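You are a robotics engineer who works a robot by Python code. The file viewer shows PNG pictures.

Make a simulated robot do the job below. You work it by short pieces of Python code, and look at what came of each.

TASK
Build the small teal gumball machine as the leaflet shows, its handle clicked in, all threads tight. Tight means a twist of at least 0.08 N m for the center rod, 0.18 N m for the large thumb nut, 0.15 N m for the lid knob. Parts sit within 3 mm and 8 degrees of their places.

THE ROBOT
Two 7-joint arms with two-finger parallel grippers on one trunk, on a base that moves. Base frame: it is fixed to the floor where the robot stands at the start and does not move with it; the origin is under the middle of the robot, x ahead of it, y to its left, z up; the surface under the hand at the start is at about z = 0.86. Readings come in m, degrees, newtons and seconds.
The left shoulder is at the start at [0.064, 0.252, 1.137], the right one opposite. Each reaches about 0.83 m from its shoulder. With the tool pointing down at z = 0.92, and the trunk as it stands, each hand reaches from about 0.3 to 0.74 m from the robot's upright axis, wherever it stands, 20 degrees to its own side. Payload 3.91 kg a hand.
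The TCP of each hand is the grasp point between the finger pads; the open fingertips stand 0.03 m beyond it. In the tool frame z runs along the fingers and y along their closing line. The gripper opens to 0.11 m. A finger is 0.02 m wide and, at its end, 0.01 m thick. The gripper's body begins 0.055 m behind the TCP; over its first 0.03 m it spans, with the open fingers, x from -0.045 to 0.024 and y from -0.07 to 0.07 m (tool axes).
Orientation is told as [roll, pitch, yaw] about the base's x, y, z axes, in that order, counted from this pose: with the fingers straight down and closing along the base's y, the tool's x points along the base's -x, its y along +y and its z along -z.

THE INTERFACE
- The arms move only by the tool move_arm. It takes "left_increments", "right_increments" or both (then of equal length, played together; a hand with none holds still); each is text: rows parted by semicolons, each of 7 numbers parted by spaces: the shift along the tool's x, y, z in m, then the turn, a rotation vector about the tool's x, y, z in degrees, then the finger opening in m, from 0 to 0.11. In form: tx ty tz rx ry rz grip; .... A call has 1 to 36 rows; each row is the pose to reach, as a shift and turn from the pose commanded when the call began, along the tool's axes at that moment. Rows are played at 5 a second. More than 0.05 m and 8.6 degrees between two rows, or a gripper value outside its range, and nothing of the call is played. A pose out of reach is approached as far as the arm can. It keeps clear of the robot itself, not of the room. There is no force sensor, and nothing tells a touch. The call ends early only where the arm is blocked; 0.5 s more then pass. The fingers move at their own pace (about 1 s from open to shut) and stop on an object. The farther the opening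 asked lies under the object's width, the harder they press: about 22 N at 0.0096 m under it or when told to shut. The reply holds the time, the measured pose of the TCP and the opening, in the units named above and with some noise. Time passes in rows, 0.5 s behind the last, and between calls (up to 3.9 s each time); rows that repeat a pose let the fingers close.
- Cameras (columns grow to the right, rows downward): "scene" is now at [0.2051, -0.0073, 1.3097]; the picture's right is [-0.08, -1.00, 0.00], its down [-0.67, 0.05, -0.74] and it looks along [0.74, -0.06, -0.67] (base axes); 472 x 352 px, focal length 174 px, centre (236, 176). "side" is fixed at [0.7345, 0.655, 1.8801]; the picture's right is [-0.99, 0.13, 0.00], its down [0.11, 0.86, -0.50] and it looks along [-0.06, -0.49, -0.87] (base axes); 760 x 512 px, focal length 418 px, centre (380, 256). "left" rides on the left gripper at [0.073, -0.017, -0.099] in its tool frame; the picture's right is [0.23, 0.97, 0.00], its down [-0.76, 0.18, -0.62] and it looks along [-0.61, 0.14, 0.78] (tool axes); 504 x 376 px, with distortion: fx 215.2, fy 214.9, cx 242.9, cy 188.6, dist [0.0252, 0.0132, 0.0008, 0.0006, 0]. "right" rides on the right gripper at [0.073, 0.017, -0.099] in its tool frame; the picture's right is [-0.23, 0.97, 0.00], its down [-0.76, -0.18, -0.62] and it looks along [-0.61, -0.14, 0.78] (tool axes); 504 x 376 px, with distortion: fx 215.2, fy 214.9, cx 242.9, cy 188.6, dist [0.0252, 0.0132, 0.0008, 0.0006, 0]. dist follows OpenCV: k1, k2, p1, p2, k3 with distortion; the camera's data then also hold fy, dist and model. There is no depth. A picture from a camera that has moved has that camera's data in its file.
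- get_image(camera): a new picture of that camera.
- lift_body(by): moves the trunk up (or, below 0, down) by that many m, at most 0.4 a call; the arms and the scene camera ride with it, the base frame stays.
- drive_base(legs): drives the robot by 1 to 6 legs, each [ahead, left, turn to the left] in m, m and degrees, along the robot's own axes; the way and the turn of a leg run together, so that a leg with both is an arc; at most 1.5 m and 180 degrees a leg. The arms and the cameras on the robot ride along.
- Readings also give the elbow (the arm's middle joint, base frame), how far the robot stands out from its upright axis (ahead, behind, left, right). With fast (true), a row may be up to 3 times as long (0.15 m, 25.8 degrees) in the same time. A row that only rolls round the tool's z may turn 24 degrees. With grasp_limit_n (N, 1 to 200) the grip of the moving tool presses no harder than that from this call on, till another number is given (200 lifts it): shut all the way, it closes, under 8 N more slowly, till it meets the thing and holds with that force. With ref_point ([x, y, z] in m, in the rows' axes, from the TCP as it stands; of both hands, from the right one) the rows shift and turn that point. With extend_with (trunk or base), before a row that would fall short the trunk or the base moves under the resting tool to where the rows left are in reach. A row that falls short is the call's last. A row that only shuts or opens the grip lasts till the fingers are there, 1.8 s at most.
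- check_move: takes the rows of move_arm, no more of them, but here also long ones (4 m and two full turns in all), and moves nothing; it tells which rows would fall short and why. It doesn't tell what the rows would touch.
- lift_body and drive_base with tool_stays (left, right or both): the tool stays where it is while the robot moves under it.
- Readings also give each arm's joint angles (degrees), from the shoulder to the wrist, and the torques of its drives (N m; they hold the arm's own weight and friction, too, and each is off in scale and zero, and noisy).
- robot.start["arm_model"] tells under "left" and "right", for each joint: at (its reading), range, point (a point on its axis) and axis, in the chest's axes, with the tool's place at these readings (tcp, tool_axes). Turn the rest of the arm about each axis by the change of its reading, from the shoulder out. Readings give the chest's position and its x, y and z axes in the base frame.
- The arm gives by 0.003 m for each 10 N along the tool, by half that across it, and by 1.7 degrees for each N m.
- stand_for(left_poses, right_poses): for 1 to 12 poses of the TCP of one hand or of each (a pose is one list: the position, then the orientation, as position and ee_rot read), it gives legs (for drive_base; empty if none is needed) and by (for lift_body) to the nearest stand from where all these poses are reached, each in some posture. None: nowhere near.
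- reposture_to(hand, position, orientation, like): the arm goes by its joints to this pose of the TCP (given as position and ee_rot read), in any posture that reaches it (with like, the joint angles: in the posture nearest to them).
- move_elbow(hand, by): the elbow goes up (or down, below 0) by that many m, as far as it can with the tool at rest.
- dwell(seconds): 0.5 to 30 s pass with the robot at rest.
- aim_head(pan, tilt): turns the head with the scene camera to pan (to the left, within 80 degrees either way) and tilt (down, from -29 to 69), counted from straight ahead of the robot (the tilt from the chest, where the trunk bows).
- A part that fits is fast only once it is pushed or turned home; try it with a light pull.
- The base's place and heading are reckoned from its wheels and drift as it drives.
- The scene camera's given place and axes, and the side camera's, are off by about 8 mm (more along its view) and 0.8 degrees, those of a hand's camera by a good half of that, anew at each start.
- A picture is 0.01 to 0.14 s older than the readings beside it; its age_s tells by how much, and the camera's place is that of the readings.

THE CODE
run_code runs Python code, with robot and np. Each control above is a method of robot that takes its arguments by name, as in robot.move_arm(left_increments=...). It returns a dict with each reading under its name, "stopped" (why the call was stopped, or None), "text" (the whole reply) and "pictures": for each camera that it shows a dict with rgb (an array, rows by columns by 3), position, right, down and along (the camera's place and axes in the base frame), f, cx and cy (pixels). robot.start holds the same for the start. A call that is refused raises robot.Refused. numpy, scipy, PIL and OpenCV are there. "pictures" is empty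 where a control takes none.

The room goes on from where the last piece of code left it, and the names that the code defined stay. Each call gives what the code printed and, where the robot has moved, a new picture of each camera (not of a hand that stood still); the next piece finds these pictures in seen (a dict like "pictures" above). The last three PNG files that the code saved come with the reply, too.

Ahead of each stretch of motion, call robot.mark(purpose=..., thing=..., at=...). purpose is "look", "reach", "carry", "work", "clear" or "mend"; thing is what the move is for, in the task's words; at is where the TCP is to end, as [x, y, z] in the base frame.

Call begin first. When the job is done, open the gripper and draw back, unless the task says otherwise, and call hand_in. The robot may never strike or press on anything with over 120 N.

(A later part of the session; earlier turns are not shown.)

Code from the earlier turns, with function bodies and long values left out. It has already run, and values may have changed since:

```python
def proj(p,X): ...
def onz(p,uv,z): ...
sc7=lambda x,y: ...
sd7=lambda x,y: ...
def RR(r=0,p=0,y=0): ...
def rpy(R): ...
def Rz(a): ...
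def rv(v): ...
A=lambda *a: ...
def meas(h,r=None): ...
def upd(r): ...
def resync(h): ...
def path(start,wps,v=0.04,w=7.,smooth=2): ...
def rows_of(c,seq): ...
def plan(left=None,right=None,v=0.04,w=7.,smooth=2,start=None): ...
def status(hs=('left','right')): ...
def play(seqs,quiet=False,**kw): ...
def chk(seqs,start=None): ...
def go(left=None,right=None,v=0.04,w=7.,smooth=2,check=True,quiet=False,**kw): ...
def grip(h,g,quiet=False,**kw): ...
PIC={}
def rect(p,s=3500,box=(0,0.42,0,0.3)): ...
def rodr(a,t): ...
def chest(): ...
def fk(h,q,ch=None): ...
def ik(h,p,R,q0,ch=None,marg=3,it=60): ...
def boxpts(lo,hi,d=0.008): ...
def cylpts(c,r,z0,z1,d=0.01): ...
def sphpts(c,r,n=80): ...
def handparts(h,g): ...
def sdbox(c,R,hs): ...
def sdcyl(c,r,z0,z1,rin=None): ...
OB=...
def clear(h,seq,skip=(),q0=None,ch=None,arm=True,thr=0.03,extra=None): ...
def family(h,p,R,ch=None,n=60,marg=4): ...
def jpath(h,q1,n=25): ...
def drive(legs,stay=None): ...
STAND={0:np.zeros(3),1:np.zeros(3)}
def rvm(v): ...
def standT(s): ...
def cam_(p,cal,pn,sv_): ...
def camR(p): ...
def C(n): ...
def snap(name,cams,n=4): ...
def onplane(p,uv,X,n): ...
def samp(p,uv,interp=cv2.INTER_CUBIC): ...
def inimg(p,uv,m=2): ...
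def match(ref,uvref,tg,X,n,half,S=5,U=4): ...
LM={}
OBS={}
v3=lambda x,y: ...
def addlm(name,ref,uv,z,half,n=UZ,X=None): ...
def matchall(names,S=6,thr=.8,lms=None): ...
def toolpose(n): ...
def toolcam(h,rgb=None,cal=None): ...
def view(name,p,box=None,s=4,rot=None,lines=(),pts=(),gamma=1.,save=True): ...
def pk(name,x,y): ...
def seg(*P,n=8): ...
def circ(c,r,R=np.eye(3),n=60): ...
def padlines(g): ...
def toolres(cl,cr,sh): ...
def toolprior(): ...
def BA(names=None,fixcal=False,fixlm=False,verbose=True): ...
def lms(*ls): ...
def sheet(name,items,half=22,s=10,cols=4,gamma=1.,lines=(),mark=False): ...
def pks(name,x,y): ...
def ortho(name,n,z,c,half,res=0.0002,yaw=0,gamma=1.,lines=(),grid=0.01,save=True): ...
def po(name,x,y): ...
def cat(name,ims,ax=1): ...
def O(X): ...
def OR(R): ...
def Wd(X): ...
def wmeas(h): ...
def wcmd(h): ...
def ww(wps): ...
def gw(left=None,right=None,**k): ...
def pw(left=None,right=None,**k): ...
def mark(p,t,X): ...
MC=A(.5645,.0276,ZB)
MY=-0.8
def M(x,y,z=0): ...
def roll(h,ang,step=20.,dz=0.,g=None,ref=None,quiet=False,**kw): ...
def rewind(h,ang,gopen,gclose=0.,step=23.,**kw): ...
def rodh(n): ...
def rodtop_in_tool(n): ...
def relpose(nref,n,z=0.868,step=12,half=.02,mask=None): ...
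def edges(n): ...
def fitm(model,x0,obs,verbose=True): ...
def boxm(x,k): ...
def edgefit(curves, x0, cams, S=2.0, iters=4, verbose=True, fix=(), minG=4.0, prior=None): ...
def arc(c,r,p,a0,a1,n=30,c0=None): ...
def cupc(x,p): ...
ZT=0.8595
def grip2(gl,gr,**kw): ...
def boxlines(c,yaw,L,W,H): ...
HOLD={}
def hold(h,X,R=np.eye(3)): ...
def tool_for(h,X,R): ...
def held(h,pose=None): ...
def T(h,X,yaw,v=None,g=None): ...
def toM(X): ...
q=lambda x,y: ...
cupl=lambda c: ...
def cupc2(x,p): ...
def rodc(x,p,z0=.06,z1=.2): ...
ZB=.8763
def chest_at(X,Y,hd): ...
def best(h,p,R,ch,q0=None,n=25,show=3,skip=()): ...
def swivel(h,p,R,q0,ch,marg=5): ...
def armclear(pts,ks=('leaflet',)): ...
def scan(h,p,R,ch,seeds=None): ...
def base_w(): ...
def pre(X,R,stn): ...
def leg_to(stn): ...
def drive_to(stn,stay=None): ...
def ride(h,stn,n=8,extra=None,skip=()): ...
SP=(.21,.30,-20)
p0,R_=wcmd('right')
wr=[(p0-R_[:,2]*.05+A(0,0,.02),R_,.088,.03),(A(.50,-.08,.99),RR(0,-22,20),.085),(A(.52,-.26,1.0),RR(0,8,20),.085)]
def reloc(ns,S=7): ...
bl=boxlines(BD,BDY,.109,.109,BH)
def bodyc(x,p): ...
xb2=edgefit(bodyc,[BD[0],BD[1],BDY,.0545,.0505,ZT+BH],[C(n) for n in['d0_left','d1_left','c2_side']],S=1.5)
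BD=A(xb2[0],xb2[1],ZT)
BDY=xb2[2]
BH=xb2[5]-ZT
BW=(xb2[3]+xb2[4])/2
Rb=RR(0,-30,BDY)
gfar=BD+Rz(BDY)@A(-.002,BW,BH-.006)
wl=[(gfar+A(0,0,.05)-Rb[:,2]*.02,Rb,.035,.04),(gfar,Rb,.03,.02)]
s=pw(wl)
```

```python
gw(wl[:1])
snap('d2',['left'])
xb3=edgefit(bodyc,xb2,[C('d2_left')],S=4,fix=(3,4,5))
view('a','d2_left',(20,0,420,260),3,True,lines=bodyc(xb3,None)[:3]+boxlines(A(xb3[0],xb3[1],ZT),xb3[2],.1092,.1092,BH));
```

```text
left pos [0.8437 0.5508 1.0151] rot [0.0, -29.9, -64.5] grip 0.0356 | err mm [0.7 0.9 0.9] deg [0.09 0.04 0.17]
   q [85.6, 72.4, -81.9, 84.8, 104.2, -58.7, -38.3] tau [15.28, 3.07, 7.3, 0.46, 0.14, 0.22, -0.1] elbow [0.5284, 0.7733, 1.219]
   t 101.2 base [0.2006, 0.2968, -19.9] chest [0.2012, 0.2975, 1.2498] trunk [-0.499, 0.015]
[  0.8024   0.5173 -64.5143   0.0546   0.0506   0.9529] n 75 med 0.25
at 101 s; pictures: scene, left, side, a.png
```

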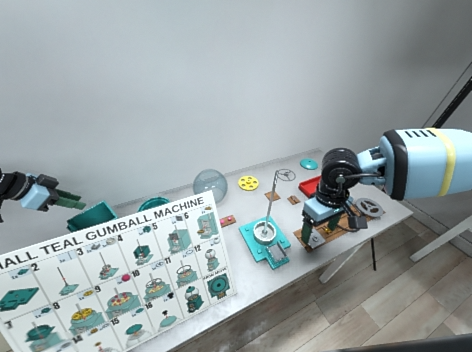

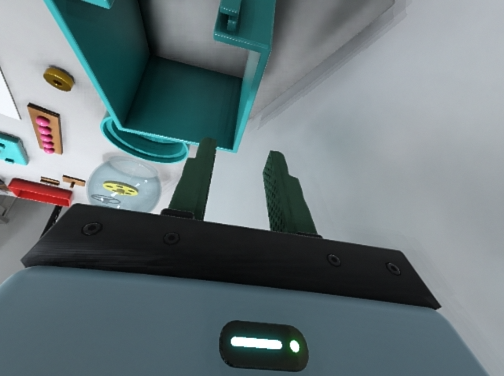

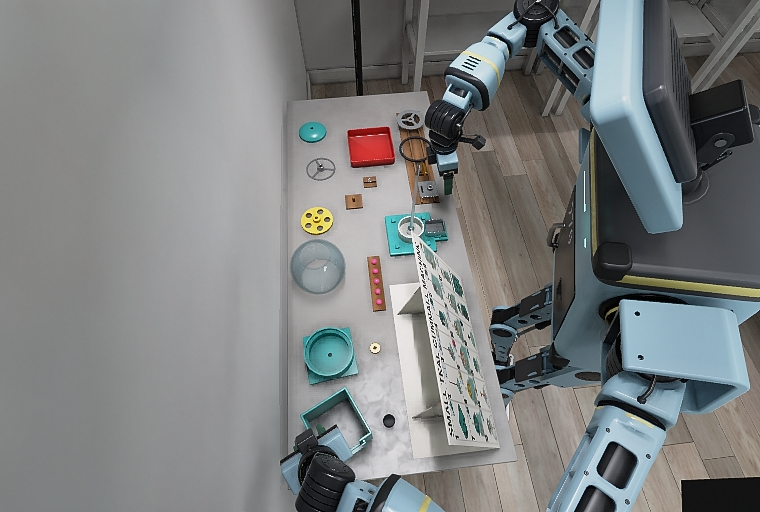

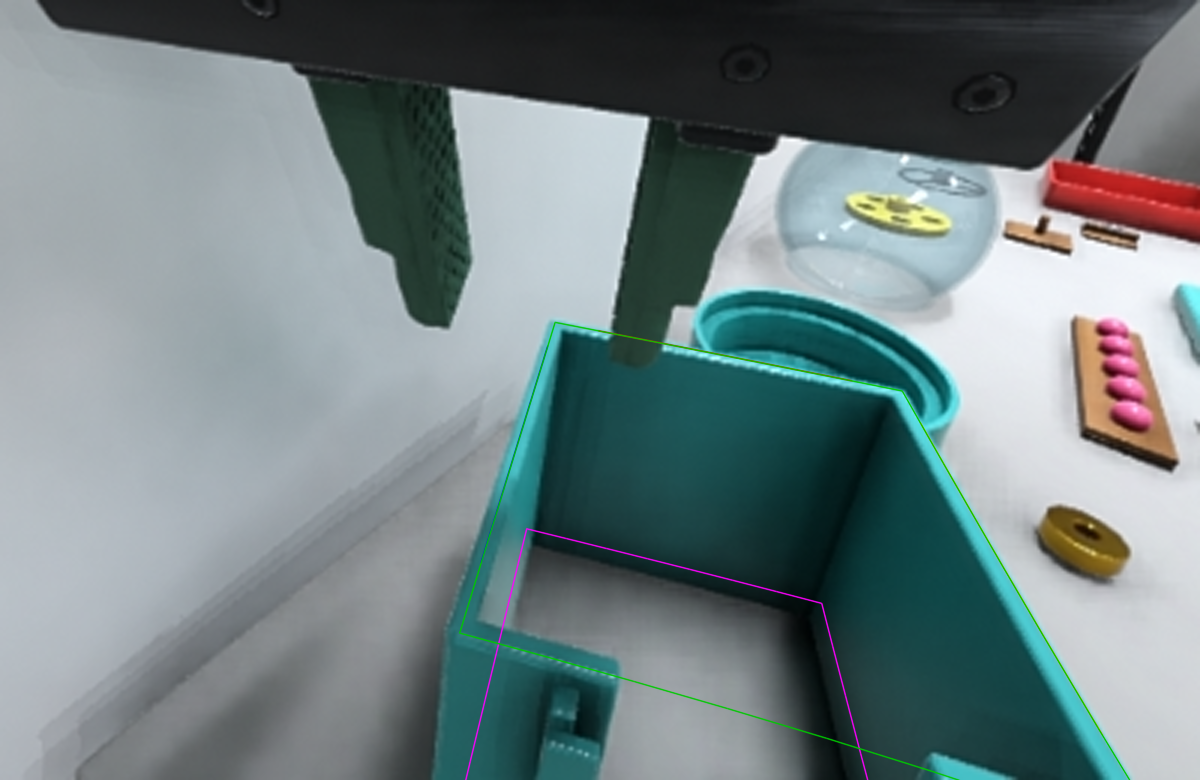

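```python
gw(wl[1:],quiet=True)
grip('left',0)
snap('d3',['left'])
hold('left',BD,Rz(BDY)); OB.pop('body')
bodyP=boxpts(A(-.064,-.055,0),A(.055,.055,BH))@HOLD['left'][1].T+HOLD['left'][0]
wl=[T('left',BD+A(0,0,.04),BDY,.02),T('left',BD+A(-.015,0,.2),BDY,.04),T('left',BD+A(-.09,-.0,.325),BDY+20,.04)]
s=pw(wl); clear('left',s['left'],thr=.06,extra=bodyP); print(chk(s))
mark('carry','body',M(0,BW,BH))
gw(wl)
snap('d4',['left','scene'])
tl=[(np.array(L)-BD)@Rz(BDY)@HOLD['left'][1].T+HOLD['left'][0] for L in boxlines(BD,BDY,.1092,.1092,BH)]
cat('a',[view('a%d'%i,toolcam('left',PIC[n]['rgb']),(0,0,330,260),2.6,True,lines=tl,gamma=.7,save=False) for i,n in enumerate(['d3_left','d4_left'])])
```

```text
left pos [0.8483 0.5415 0.9471] rot [0.0, -29.9, -64.6] grip 0.0048 | err mm [1.  0.6 0.2] deg [0.09 0.04 0.07]
   q [78.2, 68.2, -82.6, 80.1, 104.3, -51.3, -42.0] tau [15.31, 5.0, 6.75, 0.35, 0.2, 0.29, -0.09] elbow [0.5406, 0.7581, 1.1939]
   t 103.8 base [0.2006, 0.2968, -19.9] chest [0.2013, 0.2974, 1.2498] trunk [-0.499, 0.015]
left 12 rows; near: {'load-table': (5, 0), 'body-wall': (26, 0), 'load-hopper': (43, 0), 'load-leaflet': (50, 9), 'load-wall': (60, 0)} q [112.  80. -68. 107. 100. -91.   5.]
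every row is in reach
left pos [0.7472 0.5557 1.2712] rot [0.2, -30.1, -44.9] grip 0.0048 | err mm [ 1.1  0.3 -0.7] deg [ 0.05 -0.19 -0.13]
   q [110.0, 80.6, -66.3, 107.4, 99.6, -90.8, 4.9] tau [11.39, -3.46, 6.81, -1.68, 0.09, 0.69, -0.13] elbow [0.4885, 0.8035, 1.271]
   t 106.6 base [0.2006, 0.2968, -19.9] chest [0.2017, 0.2978, 1.2504] trunk [-0.499, 0.015]
at 107 s; pictures: scene, left, side, a.png
```

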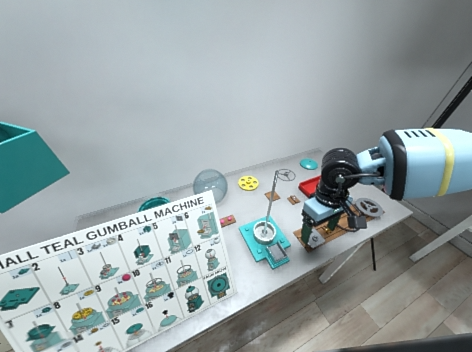

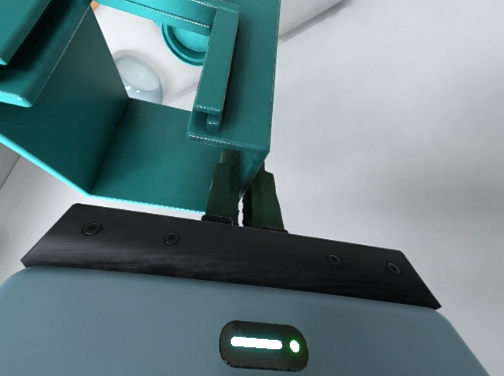

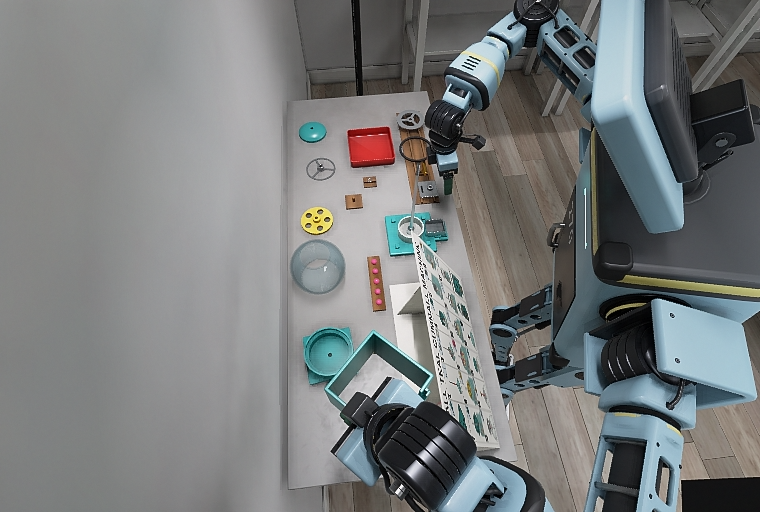

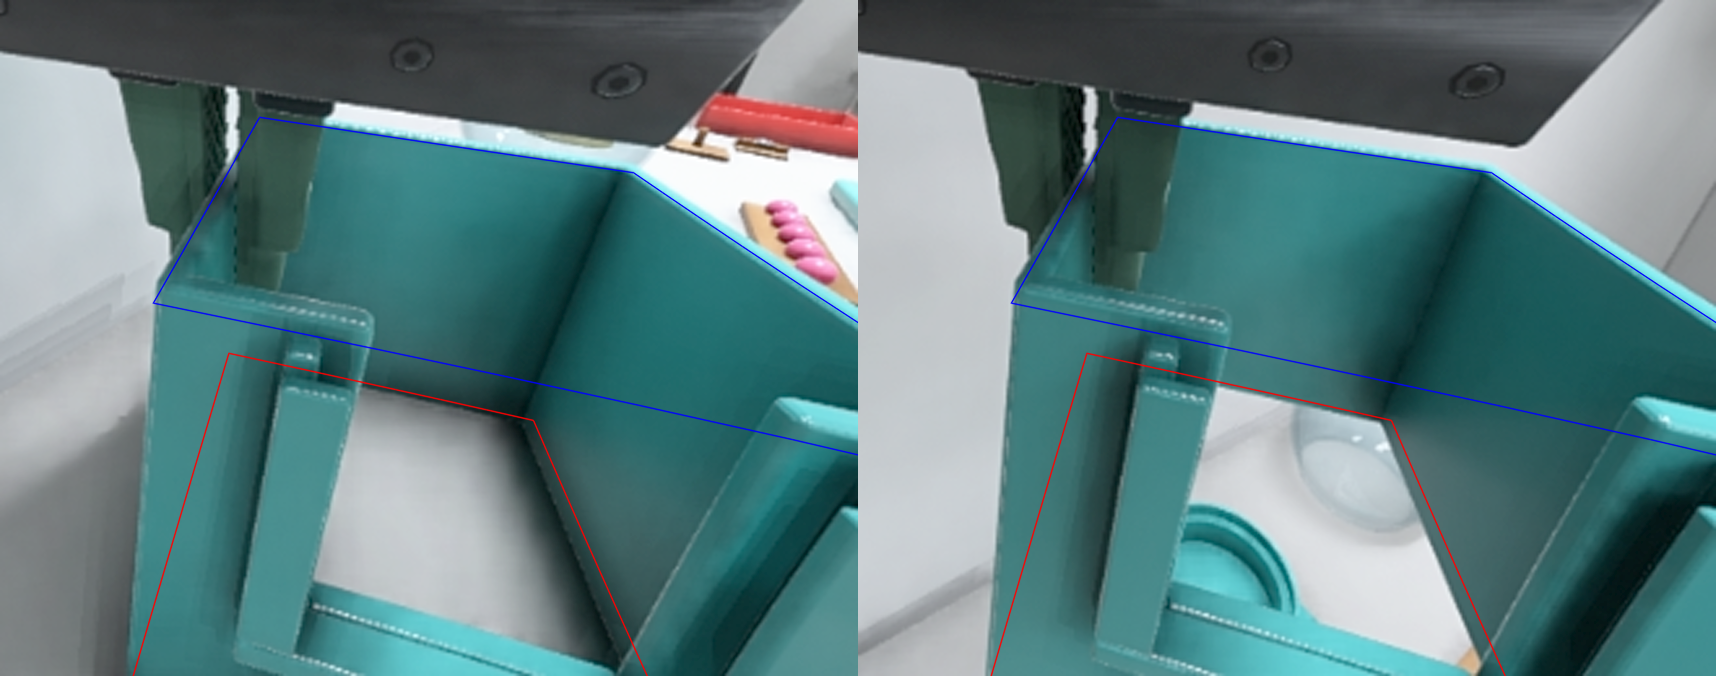

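```python
S5=(.12,-.09,0)
ride('left',S5,extra=bodyP); ride('right',S5)
c5=chest_at(*S5)
for nm,h,p,R in [('body top','left',M(0,BW,.40),RR(0,-30,0)),('body place','left',M(0,BW,.09),RR(0,-30,0)),('plate pick','right',A(.52,-.123,.89),RR(0,40,0)),('plate place','right',A(.495,.028,1.05),RR(0,-50,0)),('hold','right',M(.053,-.01,.09),RR(0,-30,90)),('handle pick','left',A(.50,-.19,.9),RR(0,25,0)),('handle in','left',A(.465,.028,.945),RR(0,-65,0))]:
    print(nm,scan(h,p,R,c5))
drive_to(S5)
snap('e0',['left','right','scene'])
reloc(['e0_scene','e0_right'])
```

```text
left 8 rows; near: {'load-leaflet': (56, 3)} q [110.  81. -66. 107. 100. -91.   5.]
right 8 rows; near: {} q [ 120.   50. -124.  118.  -82.   73. -138.]
body top 297 mm q [ 162.   34. -128.  116.  107.  -63.   69.] el [0.3  0.33 1.49]
body place 94 mm q [  26.    6.  -20.  123.    1. -107.   21.] el [0.26 0.19 0.93]
plate pick 254 mm q [  73.    6.  -82.   59.  -84.  105. -125.] el [ 0.44 -0.35  1.1 ]
plate place 227 mm q [  90.   -9.  -96.  107. -148.  109.  -72.] el [ 0.46 -0.26  1.18]
hold 200 mm q [  94.    5. -101.   71.  -78.   50.  150.] el [ 0.47 -0.34  1.2 ]
handle pick 169 mm q [ 101.  -17. -130.   57.  140.  -69.   56.] el [0.45 0.04 1.23]
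handle in 206 mm q [-15.  -2. -29. 135. -39. -51.  25.] el [0.02 0.14 0.94]
drive None
left pos [0.5437 0.3376 1.271 ] rot [0.3, -30.2, -25.0] grip 0.0048 | err mm [0. 0. 0.] deg [0. 0. 0.]
   q [110.0, 80.5, -66.3, 107.4, 99.6, -90.8, 4.9] tau [11.83, -2.74, 6.95, -1.5, 0.02, 0.67, -0.1] elbow [0.2151, 0.4841, 1.2734]
right pos [ 0.4916 -0.3527  1.0012] rot [-0.1, 7.9, 19.4] grip 0.0861 | err mm [0. 0. 0.] deg [0. 0. 0.]
   q [119.6, 50.3, -124.5, 117.8, -82.5, 73.1, -138.1] tau [12.97, -2.61, 7.65, -0.1, 0.07, 0.0, 0.05] elbow [0.362, -0.5847, 1.3097]
   t 111.2 base [0.125, -0.0894, 0.0] chest [0.1192, -0.0907, 1.2516] trunk [-0.5, 0.014]
stand 3 [ 1.7 -0.3] 0.07 +- [0.6 0.7]
{'e0_right': (2, 0.54), 'e0_scene': (43, 0.14)}
outl []
at 111 s; pictures: scene, right, left, side
```

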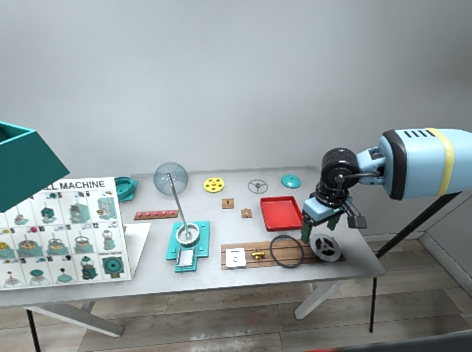

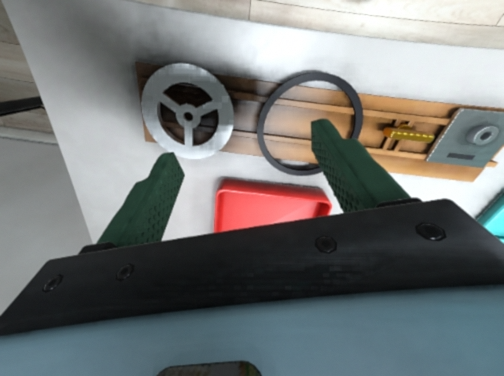

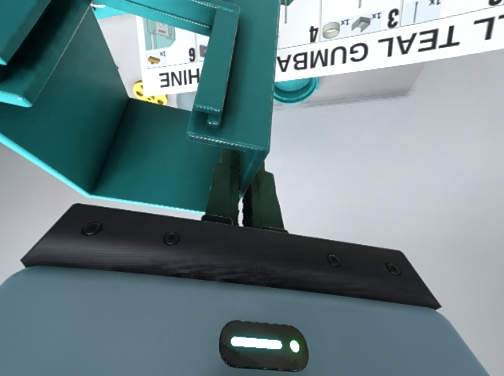

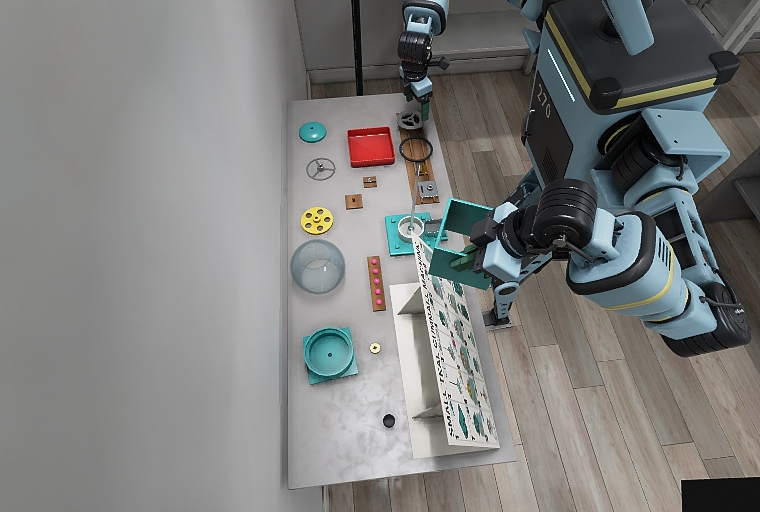

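```python
def simcam(h,p,R,bg):
    q=toolcam(h,bg); Rm=R@q['_R']; q.update(position=np.array(p)+R@q['position'],_R=Rm,right=Rm[:,0],down=Rm[:,1],along=Rm[:,2]); return q
ml=boxlines(MC-A(0,0,.015),MY,.13,.13,.015)+boxlines(MC+A(0,0,.012),MY,.11,.11,.095)+[seg(MC,MC+A(0,0,.28))]+boxlines(A(.487,-.123,.873),0,.06,.055,.003)[:1]
cands=[(A(.57,-.15,.99),RR(0,5,35)),(A(.56,-.16,.98),RR(20,10,10)),(A(.57,-.15,.98),RR(25,15,20))]
cat('a',[view('a%d'%i,simcam('right',p,R,PIC['e0_right']['rgb']),None,1.2,False,lines=ml,save=False) for i,(p,R) in enumerate(cands)])
wl=[T('left',A(.53,.2,1.187),-15),T('left',A(MC[0],MC[1],1.187),MY),T('left',A(MC[0],MC[1],1.15),MY,.025),T('left',MC+A(0,0,.045),MY,.035)]
for p,R in cands:
    s=pw(wl,[(p,R,.085)]); clear('right',s['right']); print(chk(s))
clear('left',s['left'],extra=bodyP,thr=.05)
```

```text
right 17 rows; near: {} q [ 110.   15. -115.   91.  -77.   72. -144.]
every row is in reach
right 17 rows; near: {} q [ 105.   27. -112.   92.  -65.   61. -133.]
every row is in reach
right 17 rows; near: {} q [ 101.   22. -109.   81.  -56.   70. -149.]
every row is in reach
left 17 rows; near: {'load-rod': (-3, 8), 'body-rod': (5, 13), 'load-cup': (16, 16), 'load-chute': (25, 16), 'body-leaflet': (28, 16), 'finger-rod': (33, 11), 'wrist-rod': (37, 14), 'load-base': (46, 16)} q [ 90.  46. -92. 126.  48. -82.  83.]
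at 111 s; pictures: scene, side, a.png
```

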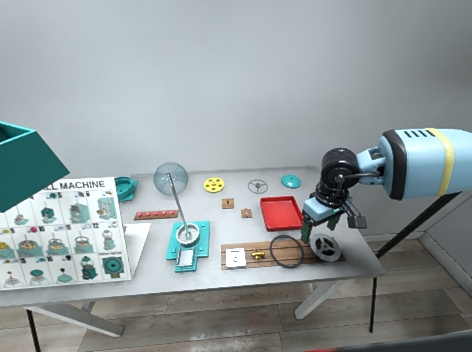

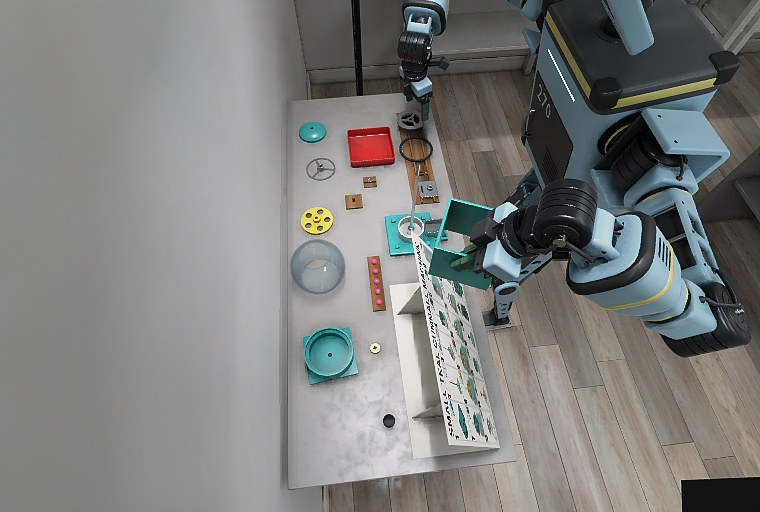

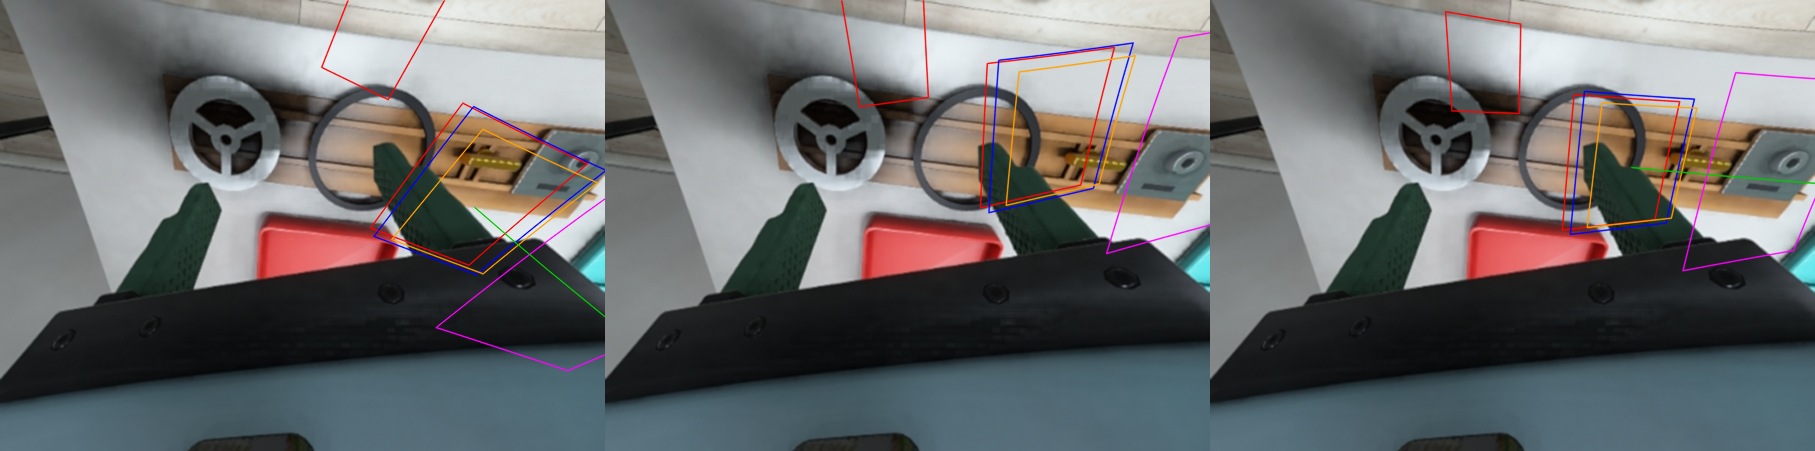

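```python
wl=[T('left',A(.53,.2,1.187),-15),T('left',M(-.02,0,1.187-ZB),MY),T('left',M(-.02,0,1.15-ZB),MY,.025),T('left',M(-.02,0,.07),MY,.035),T('left',M(-.008,0,.04),MY,.02)]
wr=[(A(.57,-.15,.985),RR(18,12,0),.075)]
s=pw(wl,wr); clear('left',s['left'],thr=.05); clear('right',s['right'])
mark('carry','body',M(0,BW,BH))
gw(wl,wr)
snap('e1',['left','right','scene','side'])
Xb,Rb_=held('left'); print(toM(Xb))
ml=boxlines(MC-A(0,0,.015),MY,.13,.13,.015)[1:]+boxlines(Xb,MY,.11,.11,.095)
view('a','e1_right',(280,0,504,230),4,True,lines=ml,gamma=.8)
view('b','e1_left',(0,0,330,260),3.5,True,lines=ml,gamma=.7)
sheet('c',[(n,M(0,0,.12)) for n in['e1_scene','e1_side']],60,6,cols=2)
```

```text
left 18 rows; near: {'body-rod': (13, 17), 'body-leaflet': (29, 17), 'finger-rod': (33, 17), 'wrist-rod': (43, 17)} q [ 90.  46. -93. 127.  47. -82.  84.]
right 18 rows; near: {} q [ 105.   25. -112.   91.  -64.   60. -123.]
left pos [0.5505 0.0803 1.0042] rot [-0.1, -29.9, -0.9] grip 0.0048 | err mm [-3.1 -0.4  0.5] deg [-0.09  0.1  -0.08]
   q [90.1, 46.4, -93.3, 127.8, 47.4, -81.9, 84.5] tau [16.85, -0.01, 7.44, 1.18, -0.64, 0.01, -0.07] elbow [0.3834, 0.3795, 1.1991]
right pos [ 0.5683 -0.15    0.9861] rot [17.9, 11.7, 0.1] grip 0.0752 | err mm [ 0.2 -0.3  1.1] deg [-0.1  -0.3   0.19]
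   q [105.4, 24.9, -111.0, 91.0, -65.5, 60.7, -122.1] tau [16.74, -0.28, 8.44, -0.06, 0.23, -0.29, 0.04] elbow [0.4511, -0.4596, 1.2596]
   t 115.3 base [0.125, -0.0894, 0.0] chest [0.1203, -0.0921, 1.2498] trunk [-0.5, 0.014]
[-0.0114 -0.0006  0.0406]
at 115 s; pictures: scene, right, left, side, a.png, b.png, c.png
```

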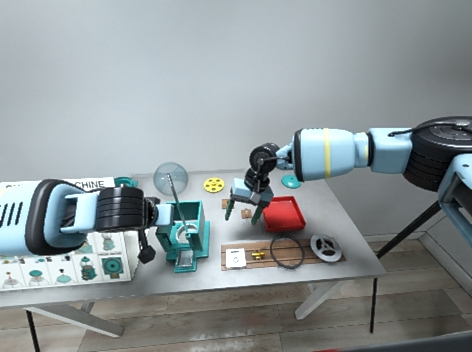

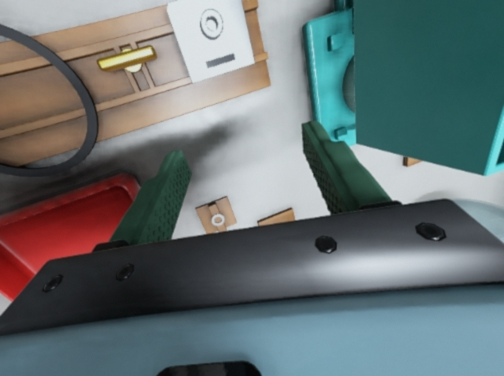

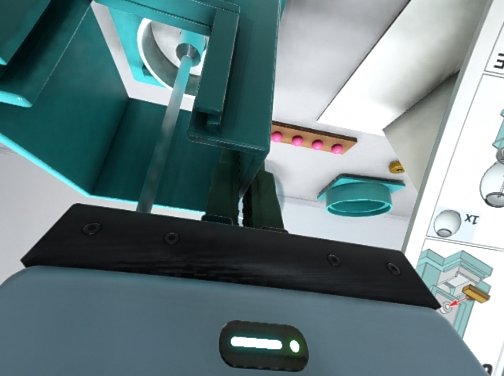

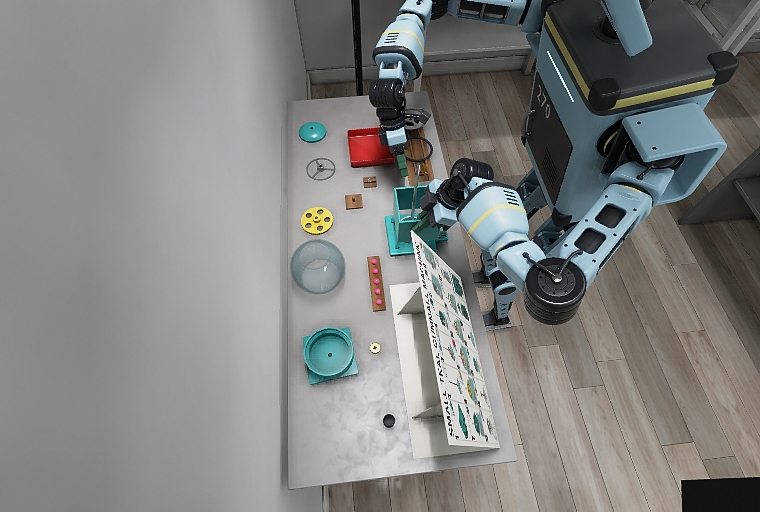

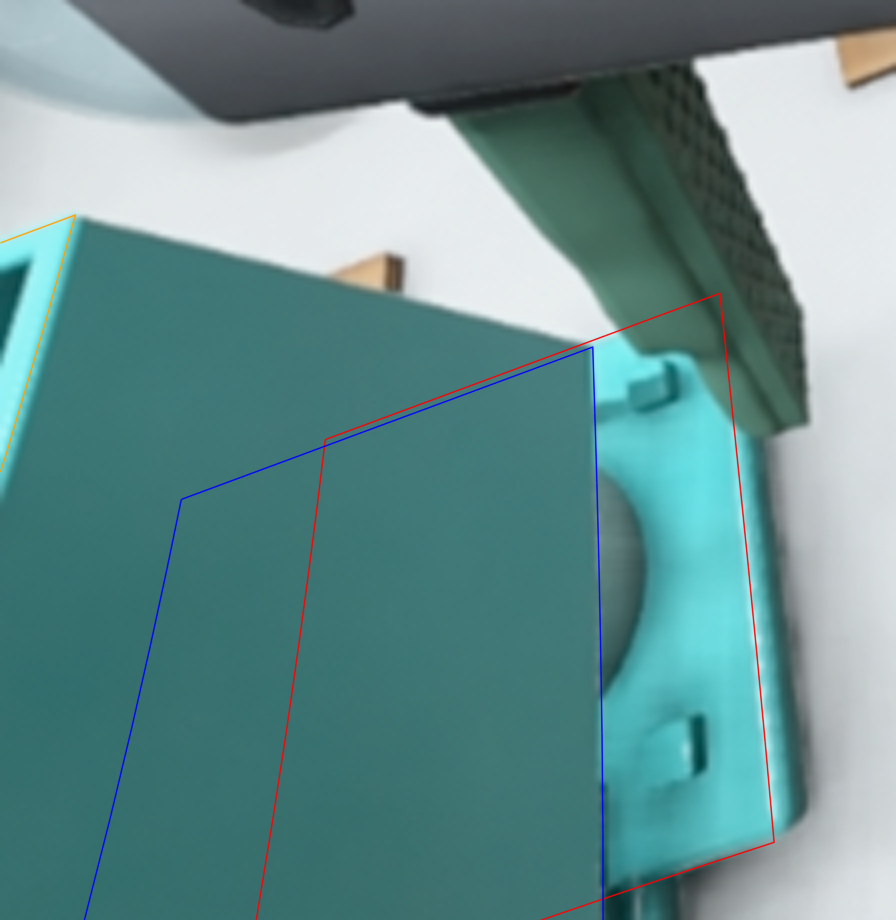

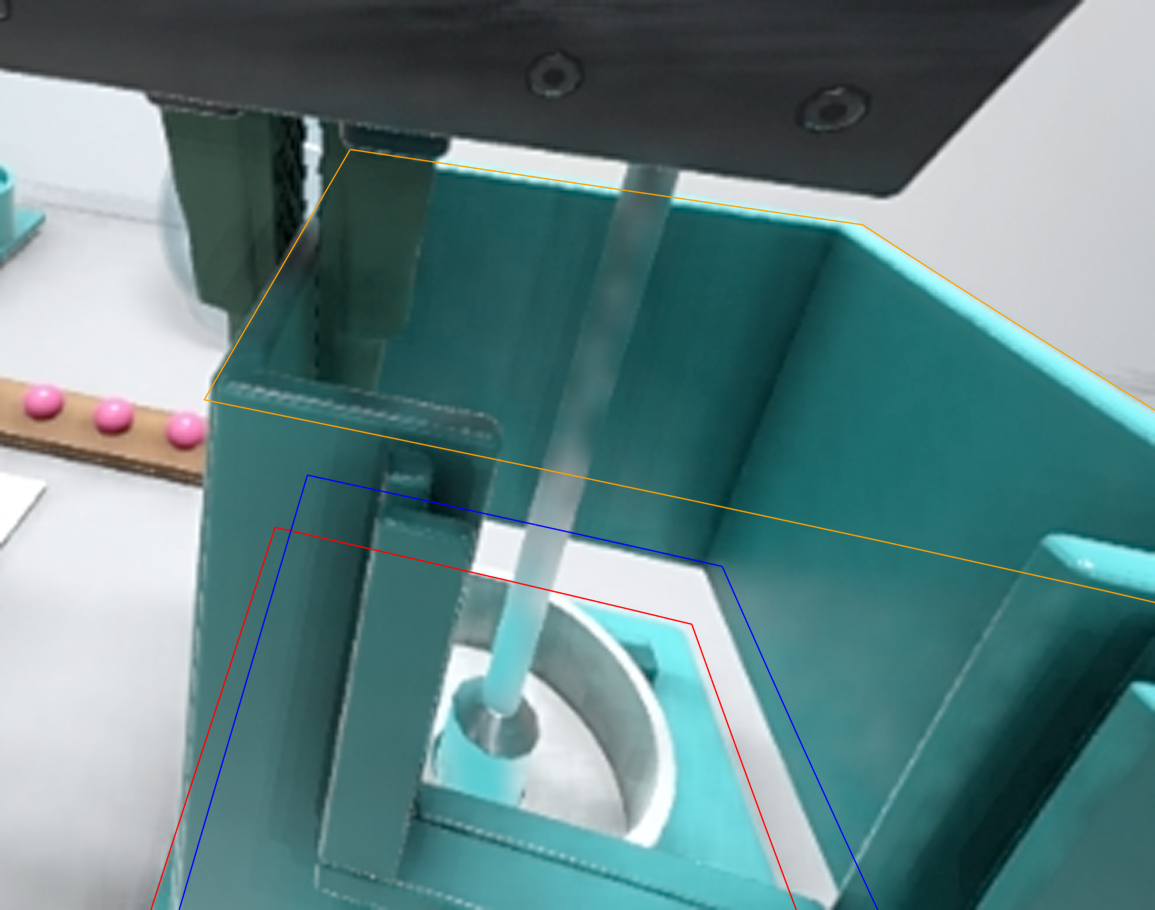

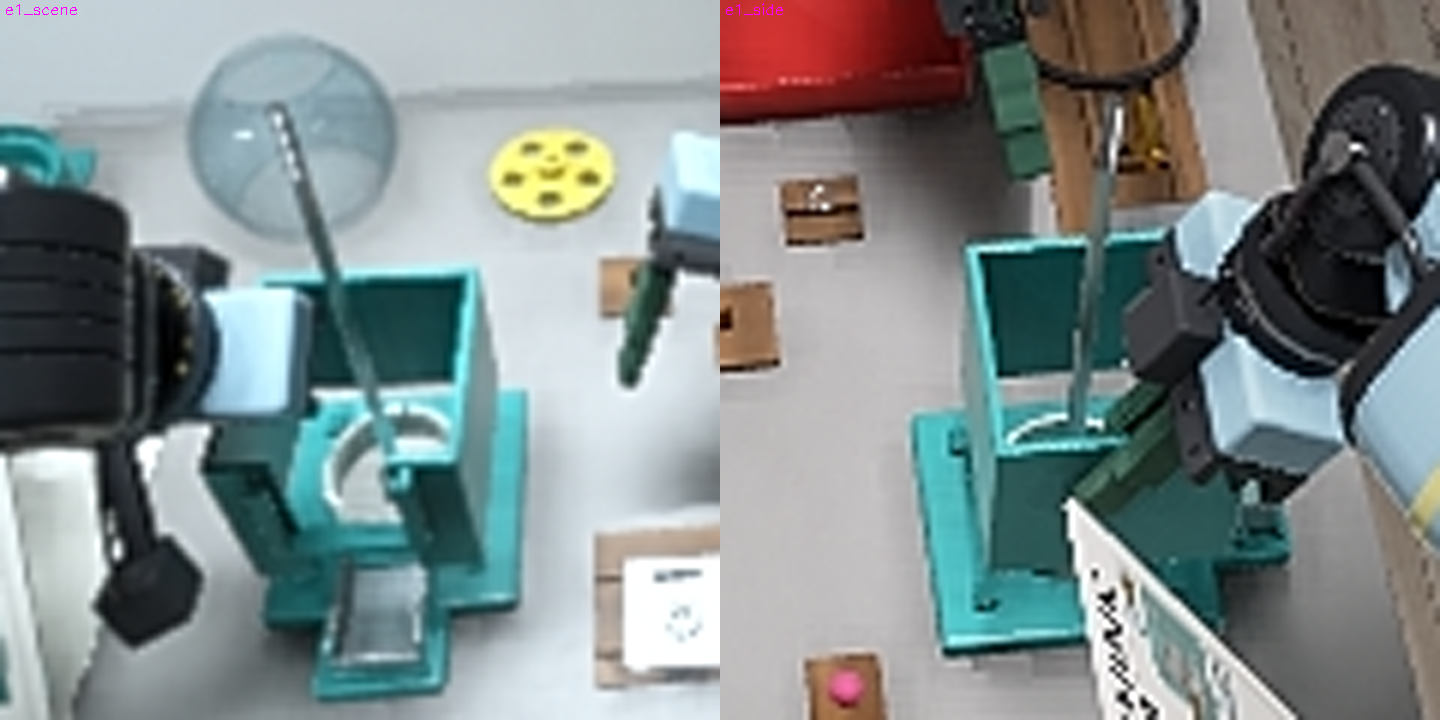

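```python
def rel(h,*ds,v=.006,yaw=0.,about=None,**k):
    p,R=wcmd(h); wps=[]
    for d in ds:
        pp=p+np.array(d) if about is None else np.array(about)+Rz(yaw)@(p-about)+np.array(d)
        wps.append((pp,Rz(yaw)@R,None,v))
    return gw(**{h:wps},**k)
rel('left',Rz(MY)@A(.0108,.0006,-.006),Rz(MY)@A(.0108,.0006,-.029),v=.01)
snap('e2',['left','right','scene','side'])
Xb,Rb_=held('left'); print(toM(Xb))
tabs=[L for a in(1,-1) for b in(1,-1) for L in boxlines(M(a*.044,b*.044),MY,.012,.012,.005)[1:]]
view('a','e2_right',(290,0,504,215),5,True,gamma=.8)
view('b','e2_left',(60,0,300,160),5,True,gamma=.7)
view('c','e2_right',(290,0,504,215),5,True,gamma=.8,lines=tabs+boxlines(Xb,MY,.11,.11,.095)+boxlines(MC-A(0,0,.0168),MY,.13,.13,.0168));
```

```text
left pos [0.563  0.0823 0.9749] rot [0.0, -29.9, -0.9] grip 0.0048 | err mm [-1.4  1.2  0.2] deg [ 0.    0.1  -0.03]
   q [87.0, 45.4, -94.5, 123.9, 43.9, -79.0, 83.6] tau [16.94, 0.72, 7.15, 1.74, -0.71, 0.22, -0.12] elbow [0.387, 0.3761, 1.1853]
   t 116.8 base [0.125, -0.0894, 0.0] chest [0.1204, -0.0922, 1.2498] trunk [-0.5, 0.014]
[0.0012 0.0017 0.0112]
at 117 s; pictures: scene, left, side, a.png, b.png, c.png
```

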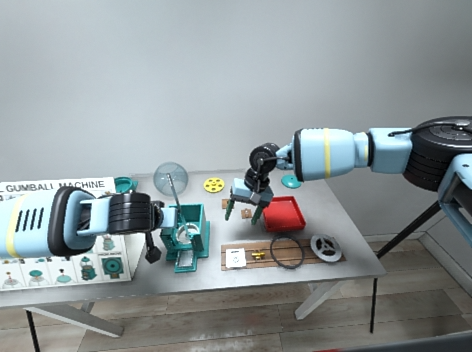

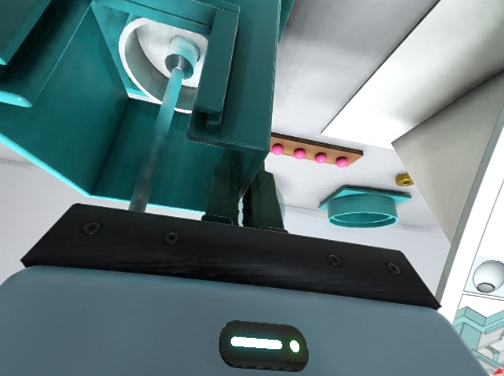

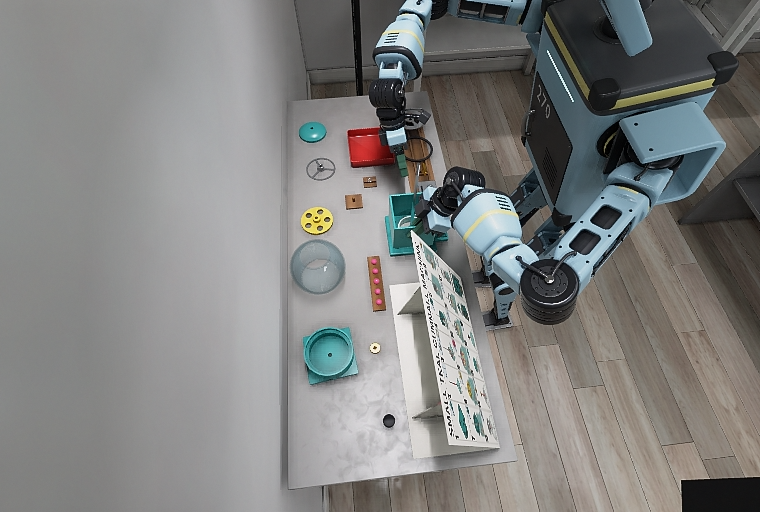

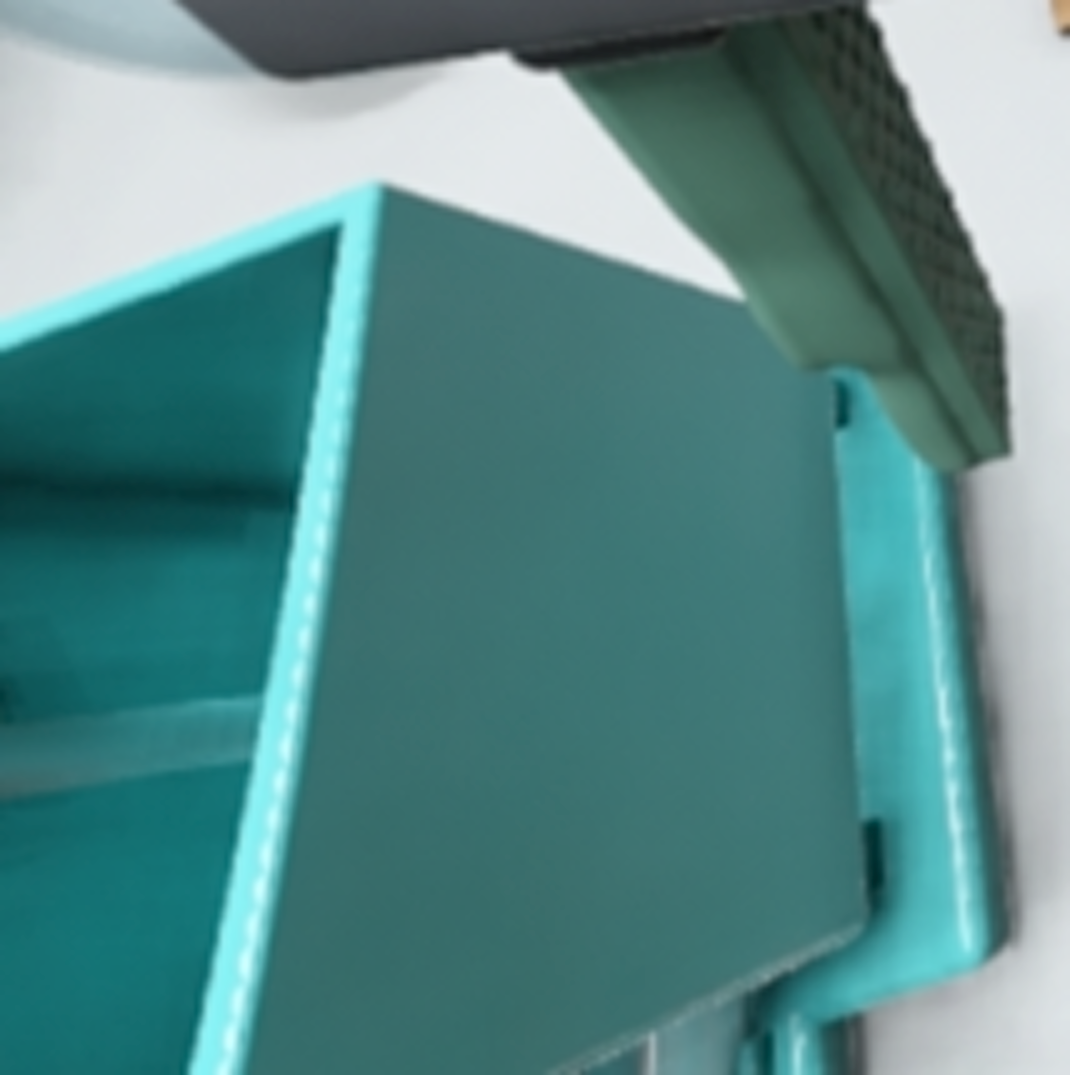

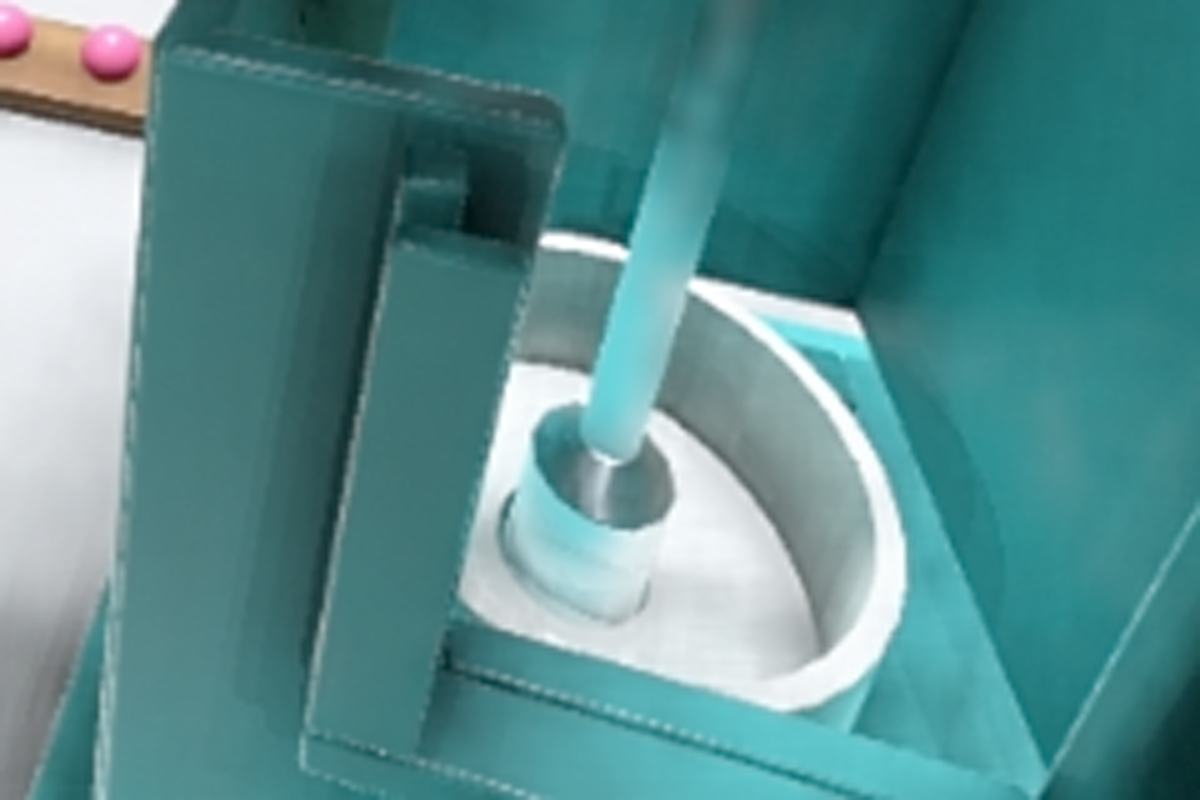

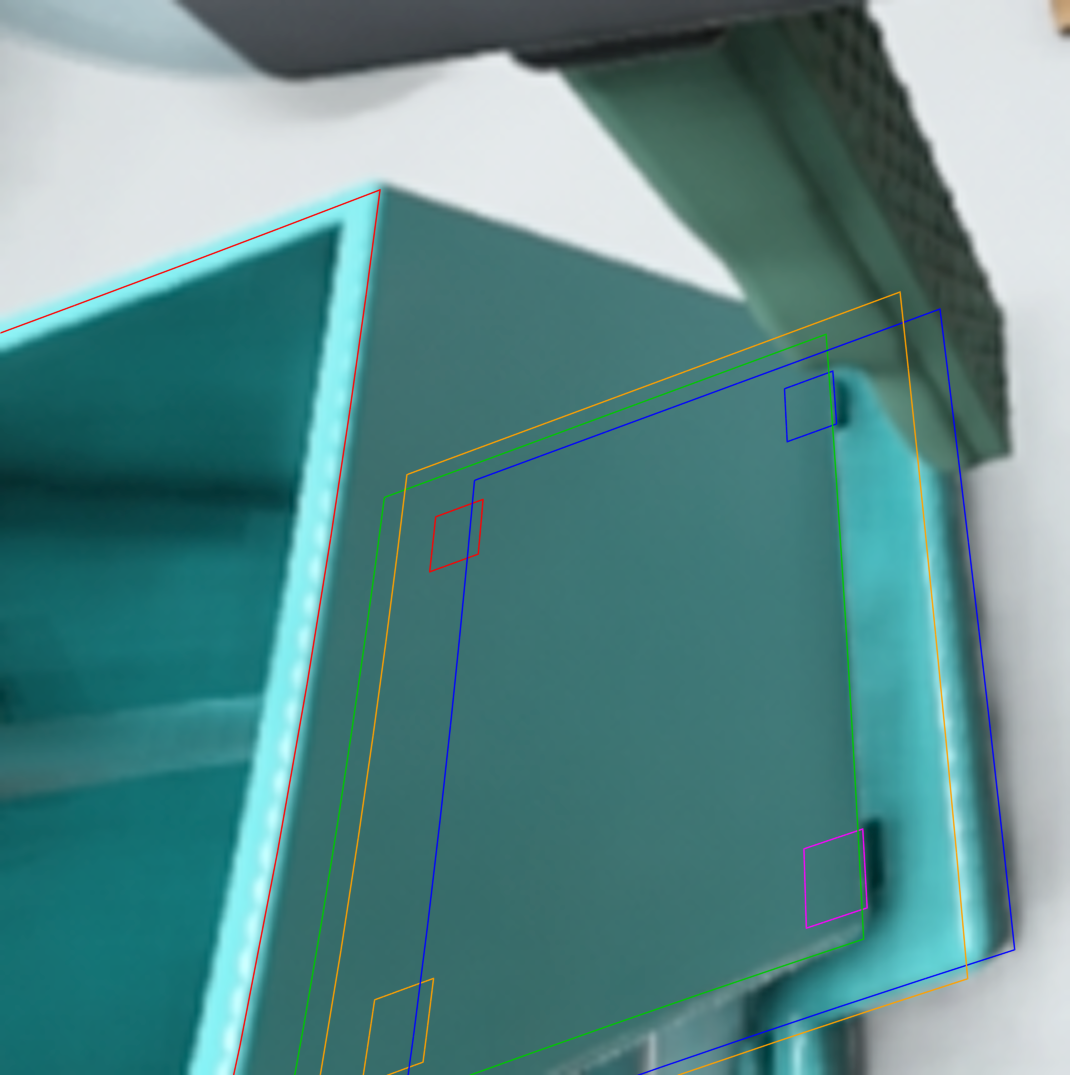

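```python
pL,pR=C('e2_left'),C('e2_right')
def bodyc2(x,p):
    f=lambda a,b,z:A(x[0],x[1],x[2]+z)+Rz(x[3])@A(a,b,0); o,i,H=x[4],x[5],x[6]
    if p['cam']=='left':
        return [seg(f(o,-.045,H),f(o,-.012,H),n=15),seg(f(i,-.045,H),f(i,-.012,H),n=15),seg(f(-.02,-o,H),f(.045,-o,H),n=20),seg(f(-.02,-i,H),f(.045,-i,H),n=20),seg(f(i,-.048,0),f(i,-.02,0),n=12),seg(f(-.015,-i,0),f(.045,-i,0),n=20),seg(f(-o+.001,o,.03),f(-o+.001,o,.09),n=20)]
    return [seg(f(o,-.05,H),f(o,.03,H),n=15),seg(f(i,-.045,H),f(i,.03,H),n=15),seg(f(-.04,-o,H),f(.045,-o,H),n=20),seg(f(-.04,-i,H),f(.045,-i,H),n=20),seg(f(-.05,-o,0),f(.04,-o,0),n=25),seg(f(o,-o,.025),f(o,-o,.09),n=20),seg(f(-o,-o,.005),f(-o,-o,.06),n=20)]
x0=[Xb[0]+.0015,Xb[1],Xb[2],MY,.055,.0505,.0955]
xa=edgefit(bodyc2,x0,[pL,pR],S=2.); print(toM(xa[:3])*1e3)
for p in(pL,pR):
    x_=edgefit(bodyc2,xa,[p],S=1.5,fix=(4,5,6)); print(p['cam'],toM(x_[:3])*1e3)
def coup(x,p): return rodc([x[0],x[1],.0038],p,.04,.11)+[arc((x[0],x[1],x[2]+.0205),.0098,p,-70,70,14),arc((x[0],x[1],x[2]+.0205),.0098,p,70,110,5),arc((x[0],x[1],x[2]+.0205),.0098,p,-110,-70,5)]
x_=edgefit(coup,MC,[pL],S=2.5,fix=(2,)); print('rod in left',toM(x_)*1e3)
view('b','e2_left',(0,0,300,220),4,True,gamma=.7,lines=bodyc2(xa,pL)+coup(x_,pL))
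for u in[(880,818),(882,895),(848,425)]: print('tab',toM(onz(*pk('a',*u),ZB))*1e3)
```

```text
[ 0.566   0.0278  0.889  -0.5913  0.0549  0.0504  0.095 ] n 208 med 0.19
[ 1.5026  0.2412 12.6905]
[ 0.5661  0.0279  0.8891 -0.5912  0.0549  0.0504  0.095 ] n 88 med 0.18
left [ 1.6334  0.294  12.7805]
[ 0.566   0.0278  0.889  -0.5793  0.0549  0.0504  0.095 ] n 112 med 0.17
right [ 1.5016  0.2381 12.6835]
[0.5648 0.0277 0.8763] n 69 med 0.3
rod in left [0.3398 0.1215 0.    ]
tab [-37.2541 -50.3447   0.    ]
tab [-49.1894 -49.7849   0.    ]
tab [ 38.5299 -49.4256   0.    ]
at 117 s; pictures: b.png
```

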